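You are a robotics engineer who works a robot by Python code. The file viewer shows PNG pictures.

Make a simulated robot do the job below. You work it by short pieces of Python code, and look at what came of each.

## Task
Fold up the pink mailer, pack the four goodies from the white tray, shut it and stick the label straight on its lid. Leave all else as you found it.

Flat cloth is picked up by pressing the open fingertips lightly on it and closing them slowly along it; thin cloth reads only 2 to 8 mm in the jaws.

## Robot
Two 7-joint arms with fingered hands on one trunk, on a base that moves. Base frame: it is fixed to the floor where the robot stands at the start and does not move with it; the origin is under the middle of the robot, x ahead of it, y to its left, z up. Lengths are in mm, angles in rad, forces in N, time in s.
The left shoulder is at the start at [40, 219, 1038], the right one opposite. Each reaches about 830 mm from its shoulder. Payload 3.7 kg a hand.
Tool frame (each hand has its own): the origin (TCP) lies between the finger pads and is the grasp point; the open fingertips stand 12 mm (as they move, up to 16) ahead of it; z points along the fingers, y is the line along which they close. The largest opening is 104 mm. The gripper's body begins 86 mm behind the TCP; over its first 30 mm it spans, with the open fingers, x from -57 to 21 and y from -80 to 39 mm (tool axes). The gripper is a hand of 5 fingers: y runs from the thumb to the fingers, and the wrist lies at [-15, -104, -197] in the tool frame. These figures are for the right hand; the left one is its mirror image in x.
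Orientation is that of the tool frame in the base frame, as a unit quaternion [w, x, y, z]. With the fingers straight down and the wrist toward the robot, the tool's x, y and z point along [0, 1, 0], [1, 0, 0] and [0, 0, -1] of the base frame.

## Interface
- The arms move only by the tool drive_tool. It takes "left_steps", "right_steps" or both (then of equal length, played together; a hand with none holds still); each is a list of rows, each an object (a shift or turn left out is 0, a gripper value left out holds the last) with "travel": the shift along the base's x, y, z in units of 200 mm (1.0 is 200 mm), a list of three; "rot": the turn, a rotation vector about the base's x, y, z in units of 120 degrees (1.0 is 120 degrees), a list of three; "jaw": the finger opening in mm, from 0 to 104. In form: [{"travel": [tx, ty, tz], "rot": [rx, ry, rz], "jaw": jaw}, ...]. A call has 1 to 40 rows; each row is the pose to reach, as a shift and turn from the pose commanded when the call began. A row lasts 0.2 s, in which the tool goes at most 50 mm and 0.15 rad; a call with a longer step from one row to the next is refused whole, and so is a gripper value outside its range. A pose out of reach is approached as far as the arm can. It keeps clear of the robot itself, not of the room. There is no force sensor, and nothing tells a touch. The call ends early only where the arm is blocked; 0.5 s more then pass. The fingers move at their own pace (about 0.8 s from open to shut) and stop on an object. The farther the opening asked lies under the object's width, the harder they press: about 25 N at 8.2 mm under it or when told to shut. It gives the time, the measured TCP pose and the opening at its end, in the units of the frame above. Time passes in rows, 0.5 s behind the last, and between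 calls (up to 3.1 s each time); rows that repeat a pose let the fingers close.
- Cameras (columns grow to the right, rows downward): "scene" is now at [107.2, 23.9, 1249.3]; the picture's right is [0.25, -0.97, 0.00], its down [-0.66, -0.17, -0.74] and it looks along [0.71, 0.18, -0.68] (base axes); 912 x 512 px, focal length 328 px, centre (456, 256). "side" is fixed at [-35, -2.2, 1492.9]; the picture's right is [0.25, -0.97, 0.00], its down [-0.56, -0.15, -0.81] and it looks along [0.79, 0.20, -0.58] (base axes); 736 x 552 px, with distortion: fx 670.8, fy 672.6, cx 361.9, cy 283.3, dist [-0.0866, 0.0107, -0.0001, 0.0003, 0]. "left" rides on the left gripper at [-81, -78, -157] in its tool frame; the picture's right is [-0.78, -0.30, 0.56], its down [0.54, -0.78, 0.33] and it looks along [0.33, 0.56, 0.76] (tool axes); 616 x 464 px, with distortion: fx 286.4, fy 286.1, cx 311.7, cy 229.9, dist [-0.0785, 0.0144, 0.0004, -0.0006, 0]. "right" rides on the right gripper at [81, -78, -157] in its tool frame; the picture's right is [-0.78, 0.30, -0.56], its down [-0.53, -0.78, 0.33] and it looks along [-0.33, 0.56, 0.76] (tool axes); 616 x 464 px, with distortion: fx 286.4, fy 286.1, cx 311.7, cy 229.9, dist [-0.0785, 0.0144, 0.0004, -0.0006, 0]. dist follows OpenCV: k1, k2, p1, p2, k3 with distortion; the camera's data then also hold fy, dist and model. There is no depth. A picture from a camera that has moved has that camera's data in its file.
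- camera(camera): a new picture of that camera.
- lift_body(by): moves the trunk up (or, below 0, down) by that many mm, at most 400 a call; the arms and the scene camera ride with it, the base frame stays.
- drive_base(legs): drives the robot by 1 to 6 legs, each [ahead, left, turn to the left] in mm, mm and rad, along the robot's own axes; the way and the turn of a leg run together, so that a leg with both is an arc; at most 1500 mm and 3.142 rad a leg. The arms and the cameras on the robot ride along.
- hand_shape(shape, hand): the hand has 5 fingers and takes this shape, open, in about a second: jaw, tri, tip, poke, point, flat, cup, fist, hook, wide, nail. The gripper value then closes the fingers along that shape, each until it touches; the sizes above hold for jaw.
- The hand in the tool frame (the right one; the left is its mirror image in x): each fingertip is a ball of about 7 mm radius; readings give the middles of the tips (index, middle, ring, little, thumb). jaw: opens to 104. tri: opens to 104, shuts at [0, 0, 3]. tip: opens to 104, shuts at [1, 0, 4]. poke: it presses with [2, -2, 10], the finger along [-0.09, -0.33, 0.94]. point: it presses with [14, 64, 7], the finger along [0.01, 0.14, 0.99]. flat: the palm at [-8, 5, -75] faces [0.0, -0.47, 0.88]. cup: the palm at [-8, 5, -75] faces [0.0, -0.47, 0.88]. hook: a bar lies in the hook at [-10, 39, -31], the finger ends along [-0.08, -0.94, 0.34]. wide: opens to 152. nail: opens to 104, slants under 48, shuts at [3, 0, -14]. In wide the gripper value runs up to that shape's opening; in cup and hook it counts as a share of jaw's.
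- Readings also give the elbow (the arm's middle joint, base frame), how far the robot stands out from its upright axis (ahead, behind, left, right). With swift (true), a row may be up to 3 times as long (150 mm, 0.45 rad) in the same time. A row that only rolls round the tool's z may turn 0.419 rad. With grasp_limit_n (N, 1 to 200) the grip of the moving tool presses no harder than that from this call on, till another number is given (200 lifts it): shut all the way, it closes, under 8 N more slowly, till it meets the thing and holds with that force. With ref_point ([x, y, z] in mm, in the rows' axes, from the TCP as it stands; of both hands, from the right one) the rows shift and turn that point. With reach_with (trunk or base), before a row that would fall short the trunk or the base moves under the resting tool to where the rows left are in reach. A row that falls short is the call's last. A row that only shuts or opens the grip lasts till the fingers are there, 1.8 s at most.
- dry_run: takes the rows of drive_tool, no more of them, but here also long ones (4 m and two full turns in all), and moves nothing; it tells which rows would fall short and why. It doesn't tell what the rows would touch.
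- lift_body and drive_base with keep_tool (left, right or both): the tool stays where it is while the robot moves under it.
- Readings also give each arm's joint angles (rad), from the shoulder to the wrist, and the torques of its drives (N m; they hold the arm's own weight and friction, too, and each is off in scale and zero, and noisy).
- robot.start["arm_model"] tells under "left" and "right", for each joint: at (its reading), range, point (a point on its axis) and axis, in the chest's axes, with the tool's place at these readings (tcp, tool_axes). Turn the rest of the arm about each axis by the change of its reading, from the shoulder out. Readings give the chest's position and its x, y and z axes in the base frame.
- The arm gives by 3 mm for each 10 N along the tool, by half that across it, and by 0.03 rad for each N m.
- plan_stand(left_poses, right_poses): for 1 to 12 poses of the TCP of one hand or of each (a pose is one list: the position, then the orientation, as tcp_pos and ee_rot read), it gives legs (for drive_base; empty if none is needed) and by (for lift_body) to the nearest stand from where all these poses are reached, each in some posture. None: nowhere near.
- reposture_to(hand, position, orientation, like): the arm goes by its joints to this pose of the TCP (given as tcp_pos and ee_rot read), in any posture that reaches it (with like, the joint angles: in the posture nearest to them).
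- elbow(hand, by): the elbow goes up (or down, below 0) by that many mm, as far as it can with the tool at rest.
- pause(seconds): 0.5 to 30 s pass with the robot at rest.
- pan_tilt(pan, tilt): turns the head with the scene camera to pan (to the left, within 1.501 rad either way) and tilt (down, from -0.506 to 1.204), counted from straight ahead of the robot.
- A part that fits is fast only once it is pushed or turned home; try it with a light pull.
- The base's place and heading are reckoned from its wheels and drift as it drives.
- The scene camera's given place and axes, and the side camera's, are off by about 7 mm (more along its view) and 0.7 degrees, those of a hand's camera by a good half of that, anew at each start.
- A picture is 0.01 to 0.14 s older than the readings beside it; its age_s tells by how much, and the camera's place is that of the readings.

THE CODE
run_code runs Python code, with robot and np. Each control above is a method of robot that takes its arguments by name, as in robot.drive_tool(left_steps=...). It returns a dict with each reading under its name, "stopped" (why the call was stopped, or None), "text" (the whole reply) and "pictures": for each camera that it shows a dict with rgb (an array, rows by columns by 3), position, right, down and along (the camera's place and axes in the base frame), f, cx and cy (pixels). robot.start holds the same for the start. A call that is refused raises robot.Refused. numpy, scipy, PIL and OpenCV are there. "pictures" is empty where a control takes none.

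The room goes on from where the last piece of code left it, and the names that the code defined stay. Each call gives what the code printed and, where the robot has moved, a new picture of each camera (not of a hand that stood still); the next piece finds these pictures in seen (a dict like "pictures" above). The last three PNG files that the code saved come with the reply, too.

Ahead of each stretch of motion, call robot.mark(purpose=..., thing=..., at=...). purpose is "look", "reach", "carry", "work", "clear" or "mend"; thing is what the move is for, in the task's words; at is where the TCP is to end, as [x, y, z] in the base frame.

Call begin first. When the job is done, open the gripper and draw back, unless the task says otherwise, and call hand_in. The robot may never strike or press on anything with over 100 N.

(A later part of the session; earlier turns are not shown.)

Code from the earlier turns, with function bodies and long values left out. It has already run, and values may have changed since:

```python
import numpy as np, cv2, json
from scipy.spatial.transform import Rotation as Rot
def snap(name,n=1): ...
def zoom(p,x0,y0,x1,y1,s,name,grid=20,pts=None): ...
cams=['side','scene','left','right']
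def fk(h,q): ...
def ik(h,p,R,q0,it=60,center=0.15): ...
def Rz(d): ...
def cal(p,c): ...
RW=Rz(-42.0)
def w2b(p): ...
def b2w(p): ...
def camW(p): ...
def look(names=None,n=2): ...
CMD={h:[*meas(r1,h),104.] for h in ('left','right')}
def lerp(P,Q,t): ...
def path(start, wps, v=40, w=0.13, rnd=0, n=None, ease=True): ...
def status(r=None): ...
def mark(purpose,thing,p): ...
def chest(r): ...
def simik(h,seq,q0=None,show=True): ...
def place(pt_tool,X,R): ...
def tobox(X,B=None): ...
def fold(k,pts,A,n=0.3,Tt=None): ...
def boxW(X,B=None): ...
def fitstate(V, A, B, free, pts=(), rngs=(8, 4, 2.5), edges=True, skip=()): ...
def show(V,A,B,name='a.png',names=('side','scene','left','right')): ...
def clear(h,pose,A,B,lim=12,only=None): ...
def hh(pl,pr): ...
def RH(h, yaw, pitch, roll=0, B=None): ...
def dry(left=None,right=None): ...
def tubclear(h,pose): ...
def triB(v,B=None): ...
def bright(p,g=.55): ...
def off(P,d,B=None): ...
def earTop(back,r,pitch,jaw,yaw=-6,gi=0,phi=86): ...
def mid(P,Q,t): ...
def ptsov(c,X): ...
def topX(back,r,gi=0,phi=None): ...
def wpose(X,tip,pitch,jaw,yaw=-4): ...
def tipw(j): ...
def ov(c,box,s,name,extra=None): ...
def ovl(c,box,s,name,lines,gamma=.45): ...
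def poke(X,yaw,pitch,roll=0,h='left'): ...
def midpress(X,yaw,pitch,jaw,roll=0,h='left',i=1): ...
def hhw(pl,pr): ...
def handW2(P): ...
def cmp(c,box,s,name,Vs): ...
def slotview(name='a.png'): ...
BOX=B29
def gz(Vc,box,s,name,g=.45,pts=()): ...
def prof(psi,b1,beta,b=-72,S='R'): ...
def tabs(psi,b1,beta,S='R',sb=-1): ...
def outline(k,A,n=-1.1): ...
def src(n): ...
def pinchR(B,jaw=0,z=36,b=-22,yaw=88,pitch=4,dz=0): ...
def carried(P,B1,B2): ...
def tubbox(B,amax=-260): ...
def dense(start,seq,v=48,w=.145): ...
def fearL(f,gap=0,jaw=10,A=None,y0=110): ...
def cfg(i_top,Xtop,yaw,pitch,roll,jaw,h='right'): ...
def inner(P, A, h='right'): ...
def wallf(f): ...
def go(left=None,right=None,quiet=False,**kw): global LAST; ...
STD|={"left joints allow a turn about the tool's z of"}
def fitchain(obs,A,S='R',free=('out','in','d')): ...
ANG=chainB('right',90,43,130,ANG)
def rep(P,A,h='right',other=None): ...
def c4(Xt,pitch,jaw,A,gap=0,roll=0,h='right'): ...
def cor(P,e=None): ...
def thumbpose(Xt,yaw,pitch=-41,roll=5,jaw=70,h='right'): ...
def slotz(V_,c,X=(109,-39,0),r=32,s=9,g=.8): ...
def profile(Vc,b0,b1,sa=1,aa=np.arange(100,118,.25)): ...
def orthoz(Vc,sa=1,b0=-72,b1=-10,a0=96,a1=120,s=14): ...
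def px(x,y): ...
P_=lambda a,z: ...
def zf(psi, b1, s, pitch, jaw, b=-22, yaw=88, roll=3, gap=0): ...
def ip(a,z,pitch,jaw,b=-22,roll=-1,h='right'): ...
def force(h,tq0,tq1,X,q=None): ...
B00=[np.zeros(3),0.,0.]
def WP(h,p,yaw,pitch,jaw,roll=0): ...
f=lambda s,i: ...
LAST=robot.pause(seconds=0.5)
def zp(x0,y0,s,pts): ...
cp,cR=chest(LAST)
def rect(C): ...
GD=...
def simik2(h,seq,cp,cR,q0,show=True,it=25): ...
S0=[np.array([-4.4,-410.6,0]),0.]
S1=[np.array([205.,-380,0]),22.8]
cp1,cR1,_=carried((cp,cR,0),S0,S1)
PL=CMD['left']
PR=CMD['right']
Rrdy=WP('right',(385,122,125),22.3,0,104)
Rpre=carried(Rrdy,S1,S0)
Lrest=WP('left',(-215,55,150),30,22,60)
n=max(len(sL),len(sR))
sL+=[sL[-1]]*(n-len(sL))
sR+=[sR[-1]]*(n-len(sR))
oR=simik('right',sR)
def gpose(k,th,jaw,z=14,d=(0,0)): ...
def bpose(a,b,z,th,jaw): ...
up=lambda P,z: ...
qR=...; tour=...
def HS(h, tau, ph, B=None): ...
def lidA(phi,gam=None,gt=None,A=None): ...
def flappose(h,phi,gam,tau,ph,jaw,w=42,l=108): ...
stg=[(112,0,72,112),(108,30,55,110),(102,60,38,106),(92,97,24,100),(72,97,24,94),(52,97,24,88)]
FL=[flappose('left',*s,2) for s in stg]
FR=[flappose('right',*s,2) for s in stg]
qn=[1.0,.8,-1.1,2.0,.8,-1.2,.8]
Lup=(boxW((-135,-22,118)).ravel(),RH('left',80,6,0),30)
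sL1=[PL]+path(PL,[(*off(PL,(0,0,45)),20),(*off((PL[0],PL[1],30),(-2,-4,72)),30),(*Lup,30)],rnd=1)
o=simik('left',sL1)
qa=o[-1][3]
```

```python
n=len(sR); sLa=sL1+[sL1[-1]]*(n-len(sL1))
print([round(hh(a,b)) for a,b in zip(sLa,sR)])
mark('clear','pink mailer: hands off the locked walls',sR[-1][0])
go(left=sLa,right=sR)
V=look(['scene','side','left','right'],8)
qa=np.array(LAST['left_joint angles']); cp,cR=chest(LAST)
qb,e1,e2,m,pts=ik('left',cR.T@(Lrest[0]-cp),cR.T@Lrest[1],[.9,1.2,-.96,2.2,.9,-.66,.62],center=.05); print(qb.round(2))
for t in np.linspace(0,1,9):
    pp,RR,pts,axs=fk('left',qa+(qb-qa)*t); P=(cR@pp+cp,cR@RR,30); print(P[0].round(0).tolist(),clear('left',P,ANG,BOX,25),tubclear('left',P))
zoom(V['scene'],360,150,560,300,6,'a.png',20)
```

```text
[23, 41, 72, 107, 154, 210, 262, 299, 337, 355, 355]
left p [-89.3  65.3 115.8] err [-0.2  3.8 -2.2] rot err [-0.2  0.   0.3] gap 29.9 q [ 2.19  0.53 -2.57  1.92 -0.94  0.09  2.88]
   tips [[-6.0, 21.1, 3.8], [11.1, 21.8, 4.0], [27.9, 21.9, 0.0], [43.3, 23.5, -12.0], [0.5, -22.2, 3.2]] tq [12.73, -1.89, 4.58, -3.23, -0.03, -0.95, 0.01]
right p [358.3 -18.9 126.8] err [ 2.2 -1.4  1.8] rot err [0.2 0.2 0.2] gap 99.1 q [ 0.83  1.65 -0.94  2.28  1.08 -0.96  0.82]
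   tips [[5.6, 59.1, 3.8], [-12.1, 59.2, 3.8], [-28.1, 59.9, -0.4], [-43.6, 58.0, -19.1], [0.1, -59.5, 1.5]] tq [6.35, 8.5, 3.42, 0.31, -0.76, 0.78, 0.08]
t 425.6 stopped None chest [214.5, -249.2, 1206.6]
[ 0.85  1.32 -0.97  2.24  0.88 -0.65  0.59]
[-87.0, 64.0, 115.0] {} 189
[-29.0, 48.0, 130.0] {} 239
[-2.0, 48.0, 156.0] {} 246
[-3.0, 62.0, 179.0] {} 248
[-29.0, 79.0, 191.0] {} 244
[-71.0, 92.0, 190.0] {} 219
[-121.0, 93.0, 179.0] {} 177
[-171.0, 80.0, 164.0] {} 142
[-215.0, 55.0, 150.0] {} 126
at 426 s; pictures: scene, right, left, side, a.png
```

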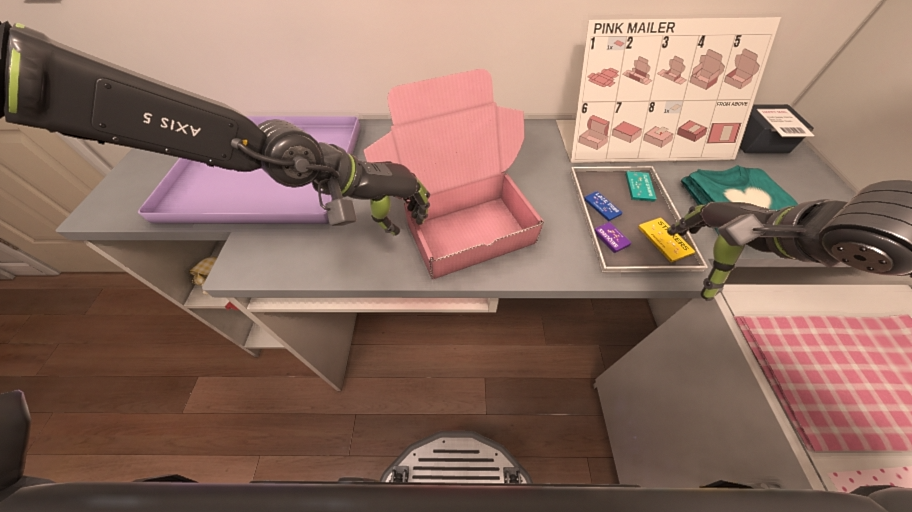

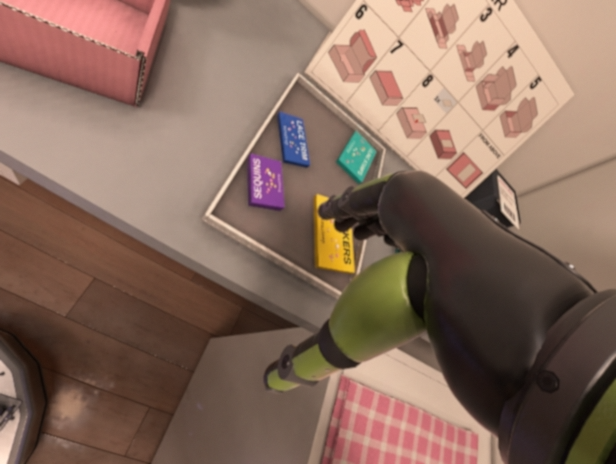

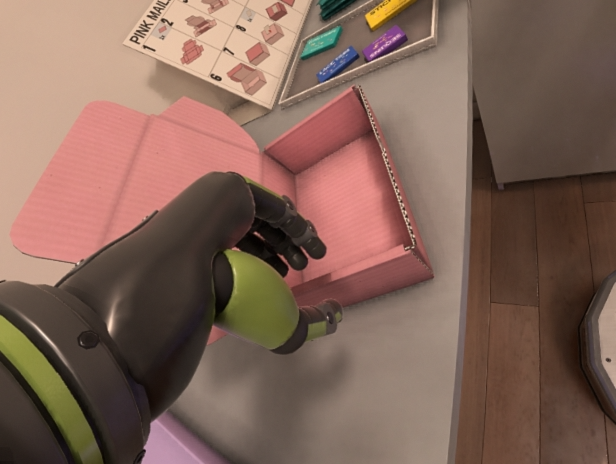

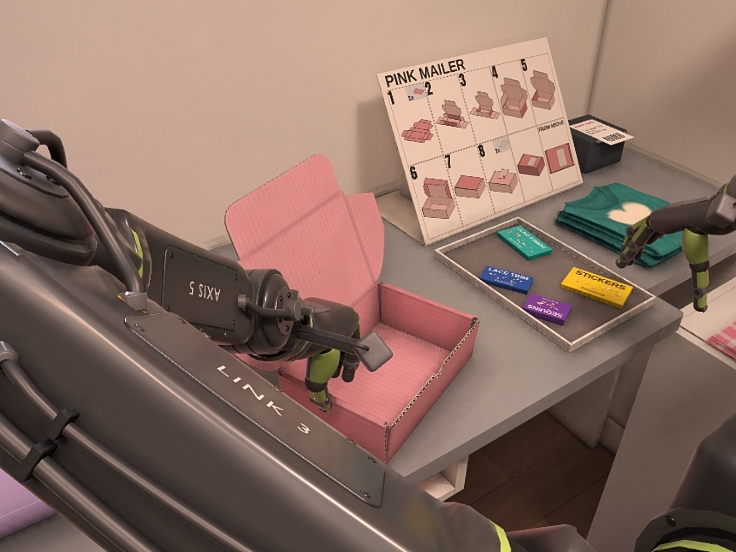

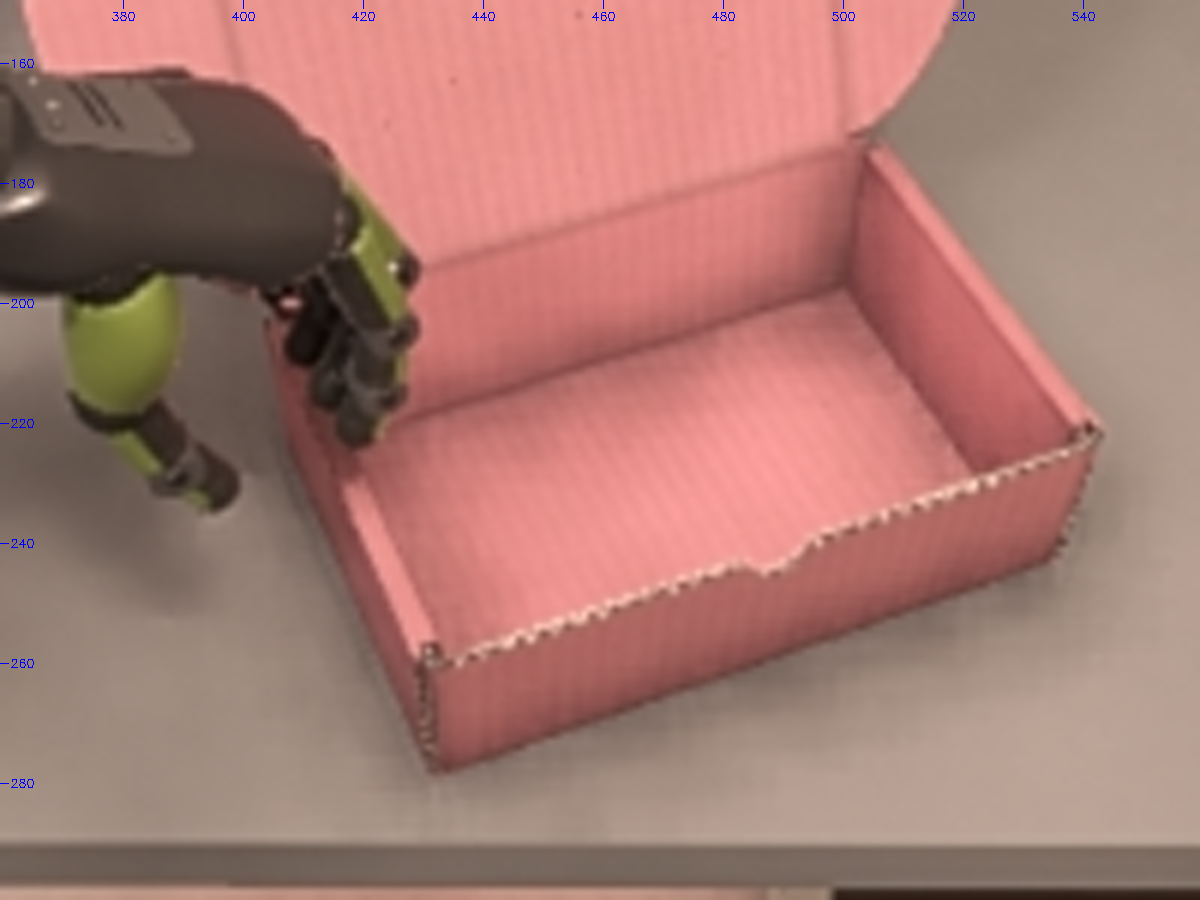

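```python
def quatb(R):
    x,y,z,w=Rot.from_matrix(RW@R).as_quat(); return [float(w),float(x),float(y),float(z)]
VP=V
mark('clear','pink mailer: left hand out of the way',Lrest[0])
r=robot.reposture_to(hand='left',position=[float(a) for a in w2b(Lrest[0])],orientation=quatb(Lrest[1]),like=[float(a) for a in qb])
LAST=r; CMD['left']=[Lrest[0].copy(),Lrest[1].copy(),30.]; status(r); print([l for l in r['text'].split('\n') if l.split(':')[0] not in STD])
V=look(['scene','side','left','right'],16)
A_,B_=fitstate(V,ANG,BOX,['front','back','lid','x','y','yaw'],skip=('eFR','eBR','eBL','spR','inR','outR','eFL','inL','outL','spL'),rngs=(8,4,2.5))
show(V,A_,B_,'a.png')
```

```text
left p [-215.    54.2  150.6] err [ 0.  -0.8  0.6] rot err [-0.  0. -0.] gap 30.0 q [ 0.89  1.31 -1.    2.24  0.87 -0.66  0.61]
   tips [[-6.0, 21.1, 3.8], [11.1, 21.8, 4.0], [27.9, 21.9, 0.0], [43.3, 23.5, -12.0], [0.5, -22.2, 3.2]] tq [8.02, 4.92, 5.98, 0.66, -0.34, 0.83, 0.04]
right p [357.8 -19.8 128.3] err [ 1.8 -2.2  3.3] rot err [ 0.   0.3 -0.2] gap 99.1 q [ 0.87  1.65 -0.97  2.28  1.09 -0.98  0.82]
   tips [[5.6, 59.1, 3.8], [-12.1, 59.2, 3.8], [-28.1, 59.9, -0.4], [-43.6, 58.0, -19.1], [0.1, -59.5, 1.5]] tq [6.69, 7.79, 3.5, 0.36, -0.67, 0.83, 0.04]
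t 429.6 stopped None chest [212.0, -249.4, 1204.8]
[]
fit {'front': 83.4, 'back': 89.9, 'lid': -21.6, 'x': 24.9, 'y': 141.8, 'yaw': 22.4} {'dustR': 81, 'tuck': 132, 'dustL': 73} pts
at 430 s; pictures: scene, left, side, a.png
```

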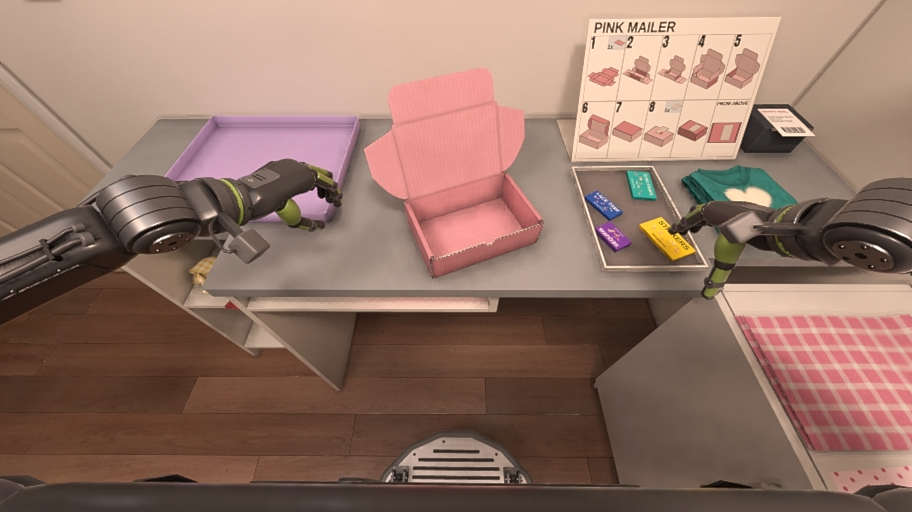

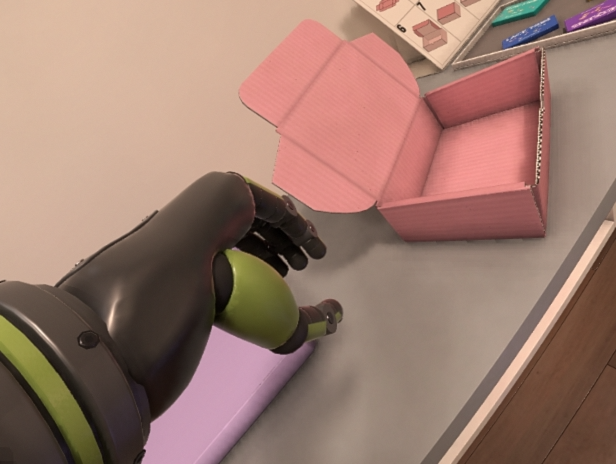

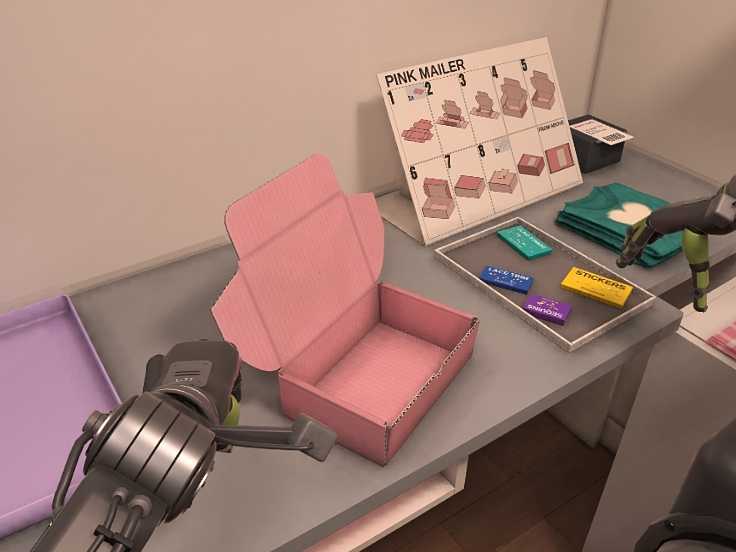

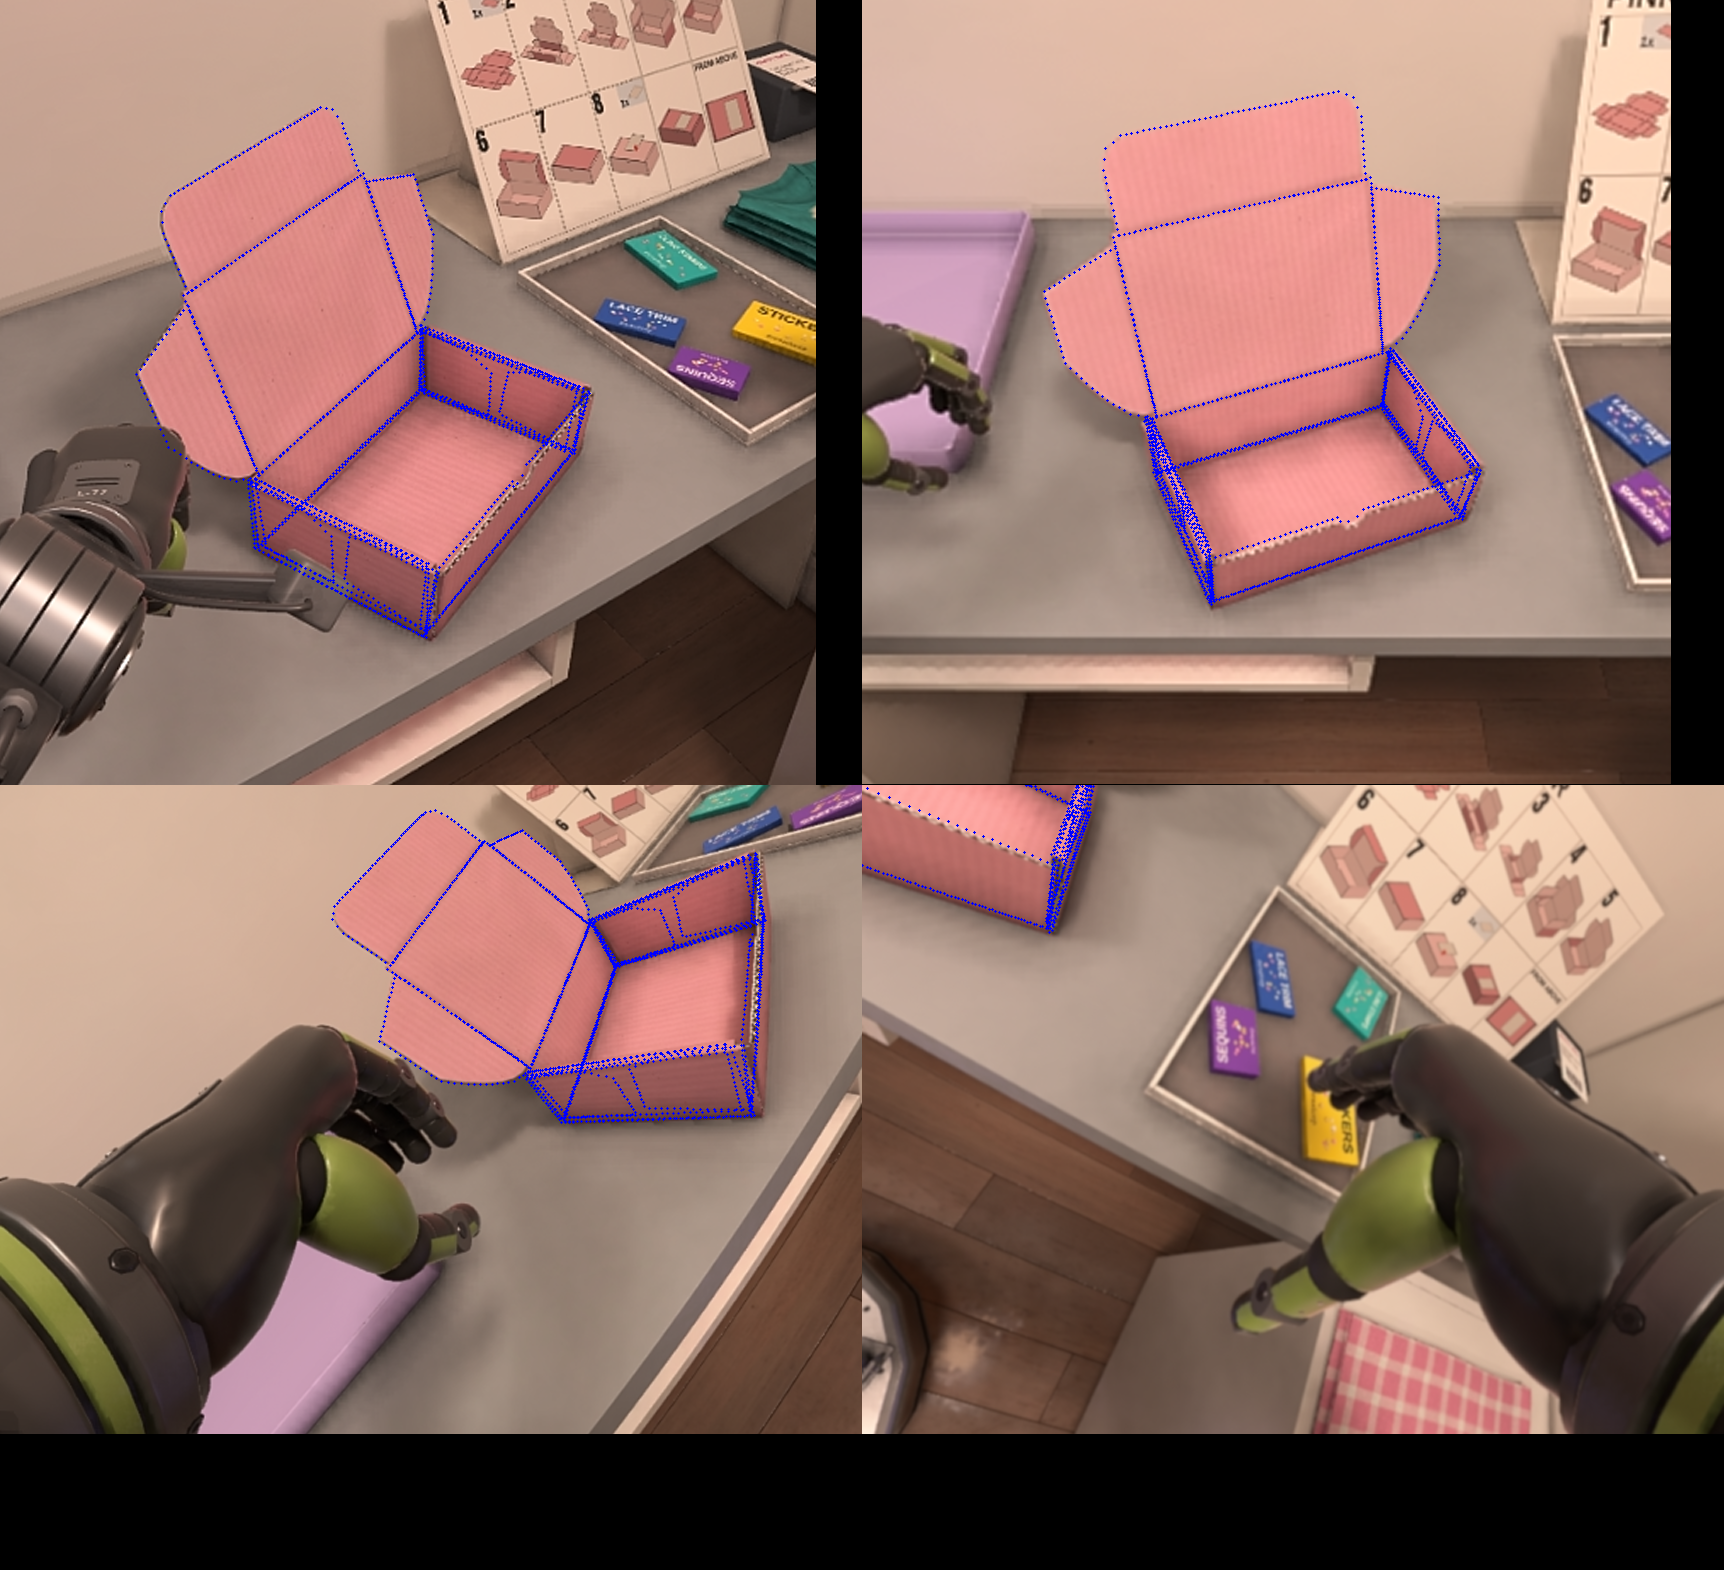

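```python
VP=V
zoom(V['side'],265,270,495,475,6,'a.png',10)
zoom(V['left'],365,35,565,250,6,'b.png',10)
zoom(V['scene'],395,160,555,290,8,'c.png',10)
```

```text
at 430 s; pictures: a.png, b.png, c.png
```

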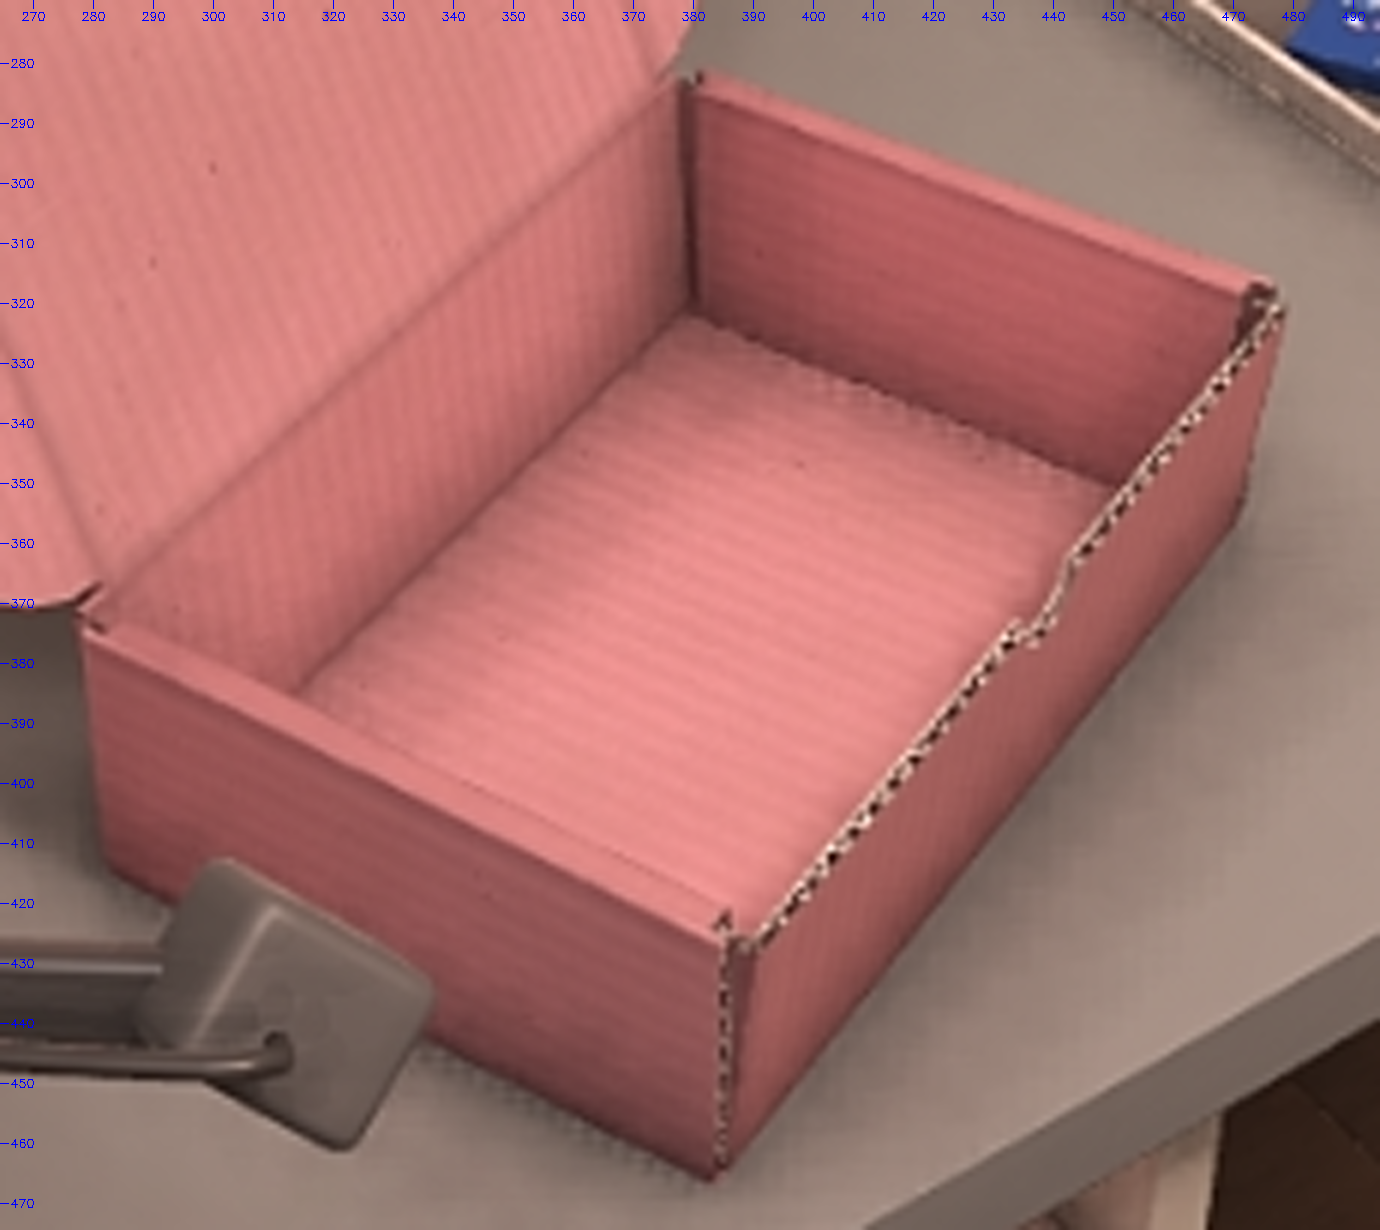

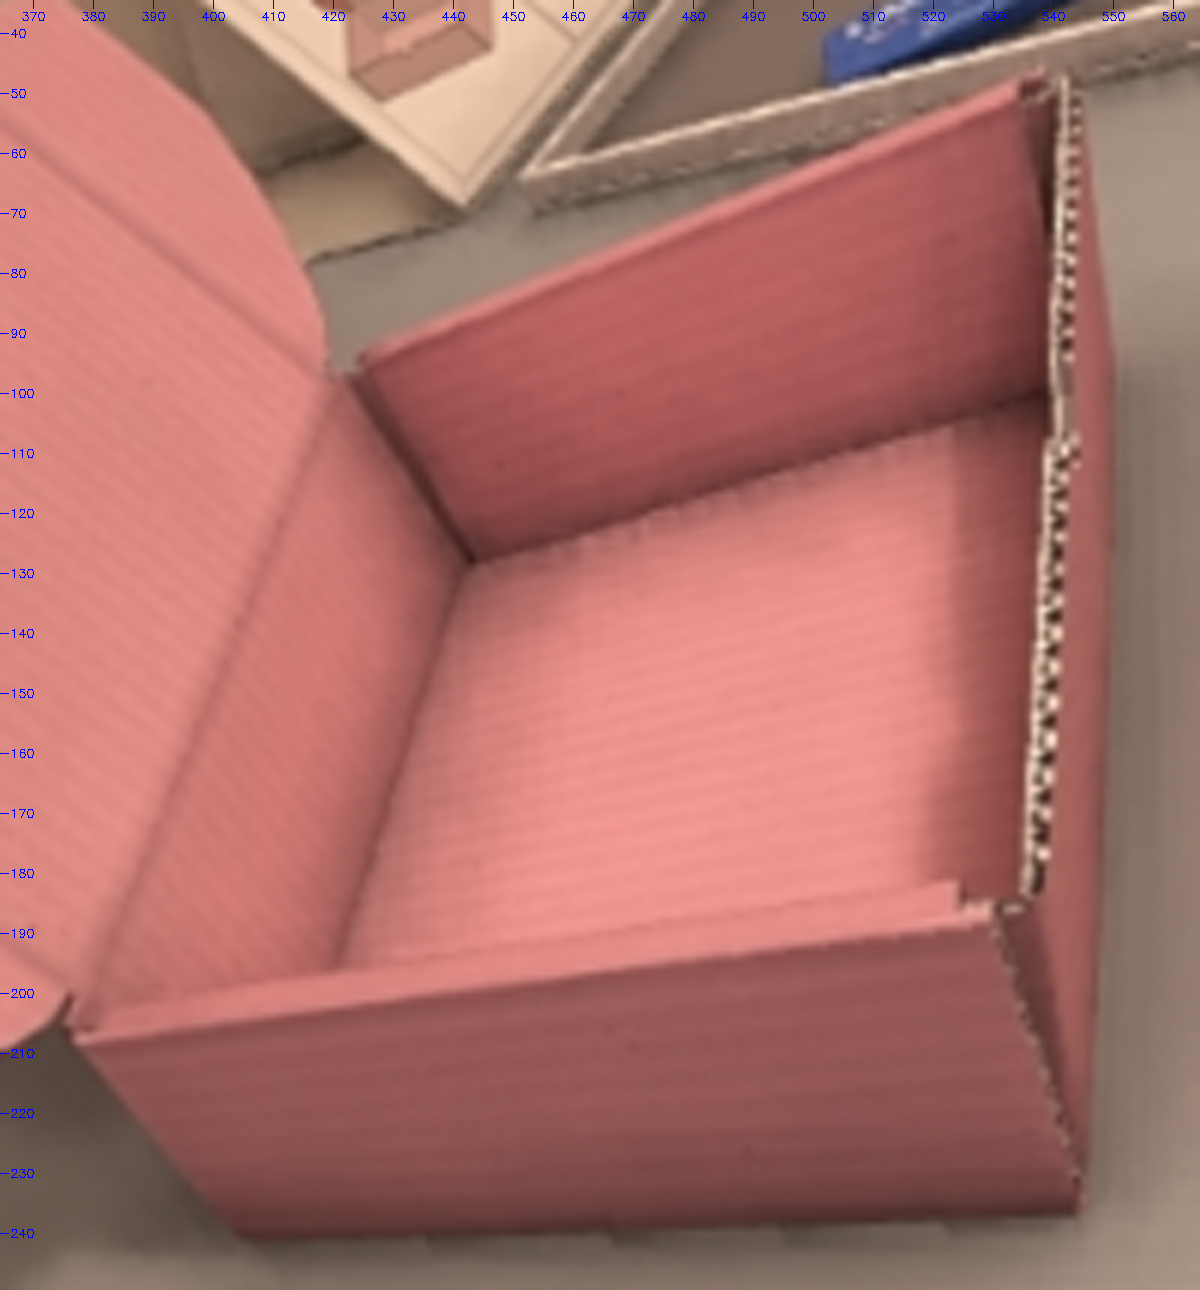

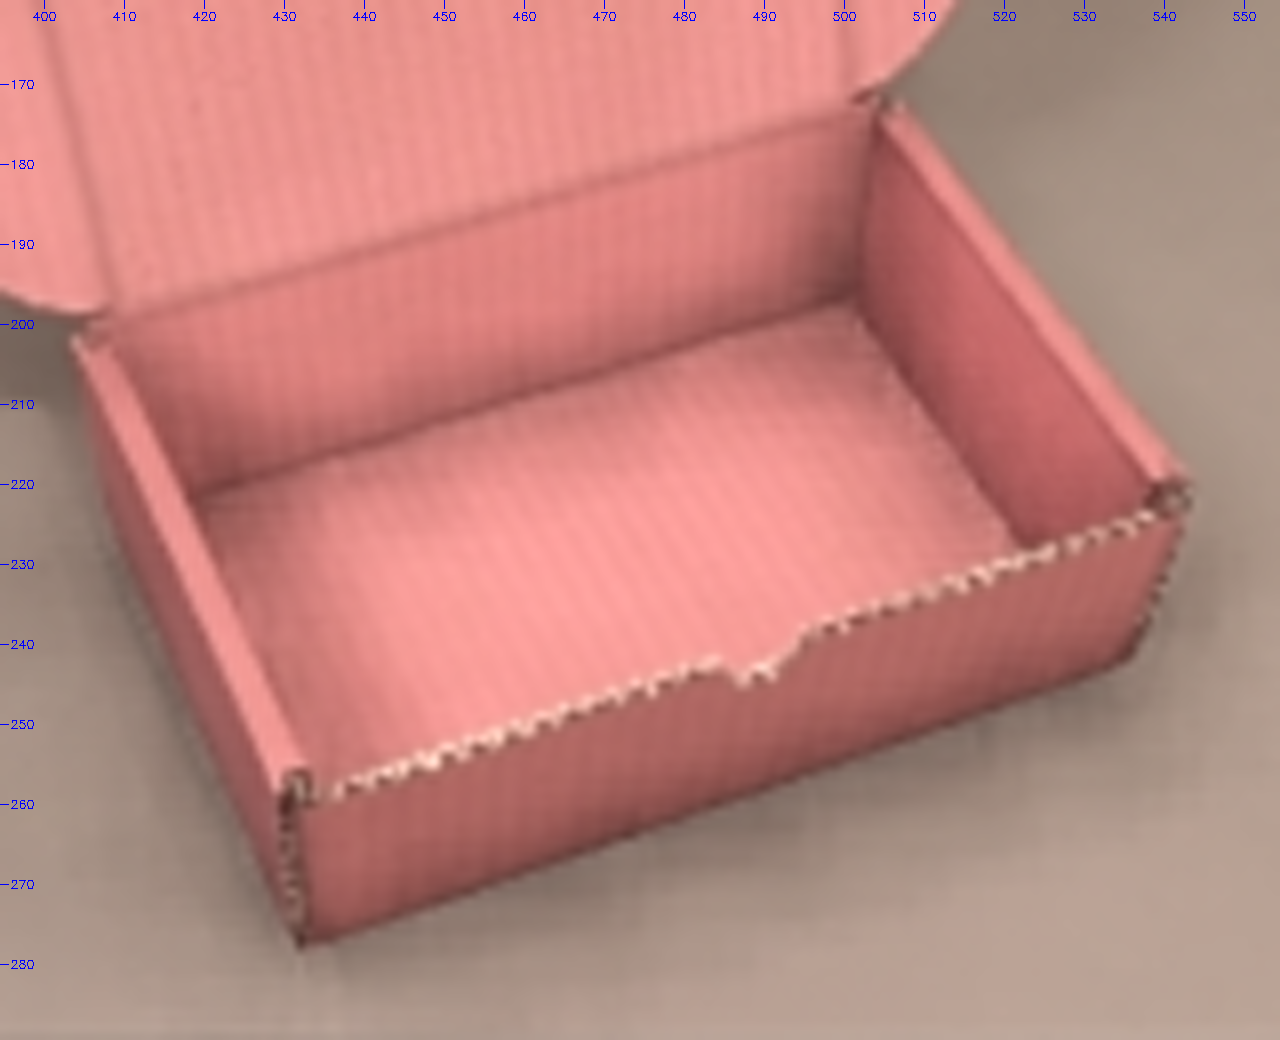

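```python
C3=dict(oLtb=((85,632),(75,1043),(72,338)),oLtf=((722,945),(995,918),(278,797)),Lbf=((712,1182),(1082,1215),(300,948)),Ribb=((695,312),(472,563),(855,298)),ftl=((755,948),(1030,903),(312,802)),ftr=((1283,312),(1072,80),(1185,505)),Ritf=((1243,293),(1020,90),(1150,480)),hL=((100,583),(72,990),(110,305)),hR=((655,78),(322,360),(850,98)))
XW={}
for k,(a,b,c) in C3.items():
    v=[('side',zp(265,270,6,[a])[0]),('left',zp(365,35,6,[b])[0]),('scene',zp(395,160,8,[c])[0])]
    print(k,triB(v)); XW[k]=triB(v,B00)[0]
print(BOX)
```

```text
oLtb (array([-117.5,   75.7,   70.9]), array([0.4, 0.5, 0.2]))
oLtf (array([-116.4,  -74. ,   68.7]), array([0.9, 0.1, 0.6]))
Lbf (array([-115.4,  -72.4,    0.2]), array([0.4, 0.8, 0.1]))
Ribb (array([109. ,  72.1,   3. ]), array([0.2, 0.3, 0.2]))
ftl (array([-109.6,  -76.5,   64.2]), array([0.2, 0.5, 0.1]))
ftr (array([113.7, -77.6,  66.2]), array([0.4, 0.5, 0.5]))
Ritf (array([107.4, -70.2,  71.5]), array([0.4, 0.5, 0.2]))
hL (array([-105.6,   80.4,   73.1]), array([0.2, 0.6, 0.3]))
hR (array([100.4,  77.6,  77. ]), array([1. , 0.8, 0.6]))
[array([ 26.84389708, 134.10261311,   0.        ]), 22.801653818650177, 0.0]
at 430 s; pictures: none, as the robot has not moved
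```

```python
ANG.update(front=87,back=86,lid=-17.5)
SIDEW={k:np.array(VP['side'][k]) for k in ('position','right','down','along')}
def look(names=None,n=2):
    out={}
    for c in (names or cams):
        out[c]=camW(cal(snap(c,n),c))
        if c=='side': out[c].update(SIDEW)
    return out
mark('reach','goodie: STICKERS pack',Rrdy[0])
r=robot.hand_shape(shape='wide',hand='right'); LAST=r; CMD['right'][2]=152.; print(r['right_finger_gap'],r['right_fingertips'])
rx=r['robot x, y, heading']; print(rx)
p0=b2w([rx[0],rx[1],863]); d=S1[0]-p0; th=np.radians(22.8)
dl=Rz(-np.degrees(th)/2)@d/np.sinc(th/2/np.pi)
leg=[float(dl[1]),float(-dl[0]),float(th)]; print(leg)
r=robot.drive_base(legs=[leg]); LAST=r; print(r['text'])
rx1=r['robot x, y, heading']; p1=b2w([rx1[0],rx1[1],863]); dth=np.degrees(rx1[2]-rx[2]); print(p1,dth)
for h in CMD: CMD[h]=list(carried(CMD[h],[p0,0.],[p1,dth]))
status(r)
V=look(['scene','side','left','right'],16)
show(V,ANG,BOX,'a.png')
```

```text
150.2 [[5.8, 82.0, -12.3], [-11.0, 81.0, -10.7], [-26.6, 80.4, -14.3], [-43.5, 71.9, -31.7], [1.7, -82.7, -13.3]]
[212.8, -250.3, 0.84]
[-11.445856857827978, -212.6971667903791, 0.39793506945470714]
t: 432.8
left_tcp_pos: [349.1, 141.8, 1013.9]
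left_ee_rot: [0.078, 0.411, 0.892, 0.174]
left_finger_gap: 30.0
left_shape: wide
left_fingertips: [[-6.0, 21.1, 3.8], [11.1, 21.8, 4.0], [27.9, 21.9, 0.0], [43.3, 23.5, -12.0], [0.5, -22.2, 3.2]]
left_joint angles: [0.892, 1.309, -0.998, 2.244, 0.873, -0.667, 0.607]
left_joint torques: [8.18, 4.51, 5.9, 0.51, -0.45, 0.83, 0.05]
left_elbow: [-60.8, -78.3, 1153.4]
right_tcp_pos: [865.4, -119.8, 990.8]
right_ee_rot: [-0.003, 0.175, 0.985, 0.001]
right_finger_gap: 151.8
right_shape: wide
right_fingertips: [[5.7, 82.2, -13.4], [-11.2, 82.2, -13.8], [-27.6, 84.6, -17.0], [-45.9, 77.1, -37.7], [0.4, -82.4, -14.7]]
right_joint angles: [0.874, 1.648, -0.972, 2.276, 1.087, -0.976, 0.822]
right_joint torques: [6.62, 8.49, 3.35, 0.29, -0.66, 0.93, 0.07]
right_elbow: [906.7, -508.5, 1220.6]
trunk travel left (down, up): [-443.0, 29.0]
robot x, y, heading: [390.9, -366.3, 1.228]
stands out: [518.0, 313.0, 591.0, 606.0]
chest position: [391.8, -366.0, 1205.3]
chest axes: [[0.3337, 0.9427, -0.0009], [-0.9427, 0.3337, 0.0013], [0.0015, 0.0004, 1.0]]
head pan, tilt: [0.002, 0.948]
[ 205.59785339 -377.65079555    0.        ] 22.230762451075943
left p [-165.5  -28.   150.9] err [ 0.1 -1.7  0.9] rot err [0.  0.2 0.3] gap 30.0 q [ 0.89  1.31 -1.    2.24  0.87 -0.67  0.61]
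   tips [[-6.0, 21.1, 3.8], [11.1, 21.8, 4.0], [27.9, 21.9, 0.0], [43.3, 23.5, -12.0], [0.5, -22.2, 3.2]] tq [8.18, 4.51, 5.9, 0.51, -0.45, 0.83, 0.05]
right p [393.3 123.  127.8] err [2.7 0.5 2.8] rot err [-0.1  0.4  0.1] gap 151.8 q [ 0.87  1.65 -0.97  2.28  1.09 -0.98  0.82]
   tips [[5.7, 82.2, -13.4], [-11.2, 82.2, -13.8], [-27.6, 84.6, -17.0], [-45.9, 77.1, -37.7], [0.4, -82.4, -14.7]] tq [6.62, 8.49, 3.35, 0.29, -0.66, 0.93, 0.07]
t 432.8 stopped None chest [391.8, -366.0, 1205.3]
at 433 s; pictures: scene, right, left, side, a.png
```

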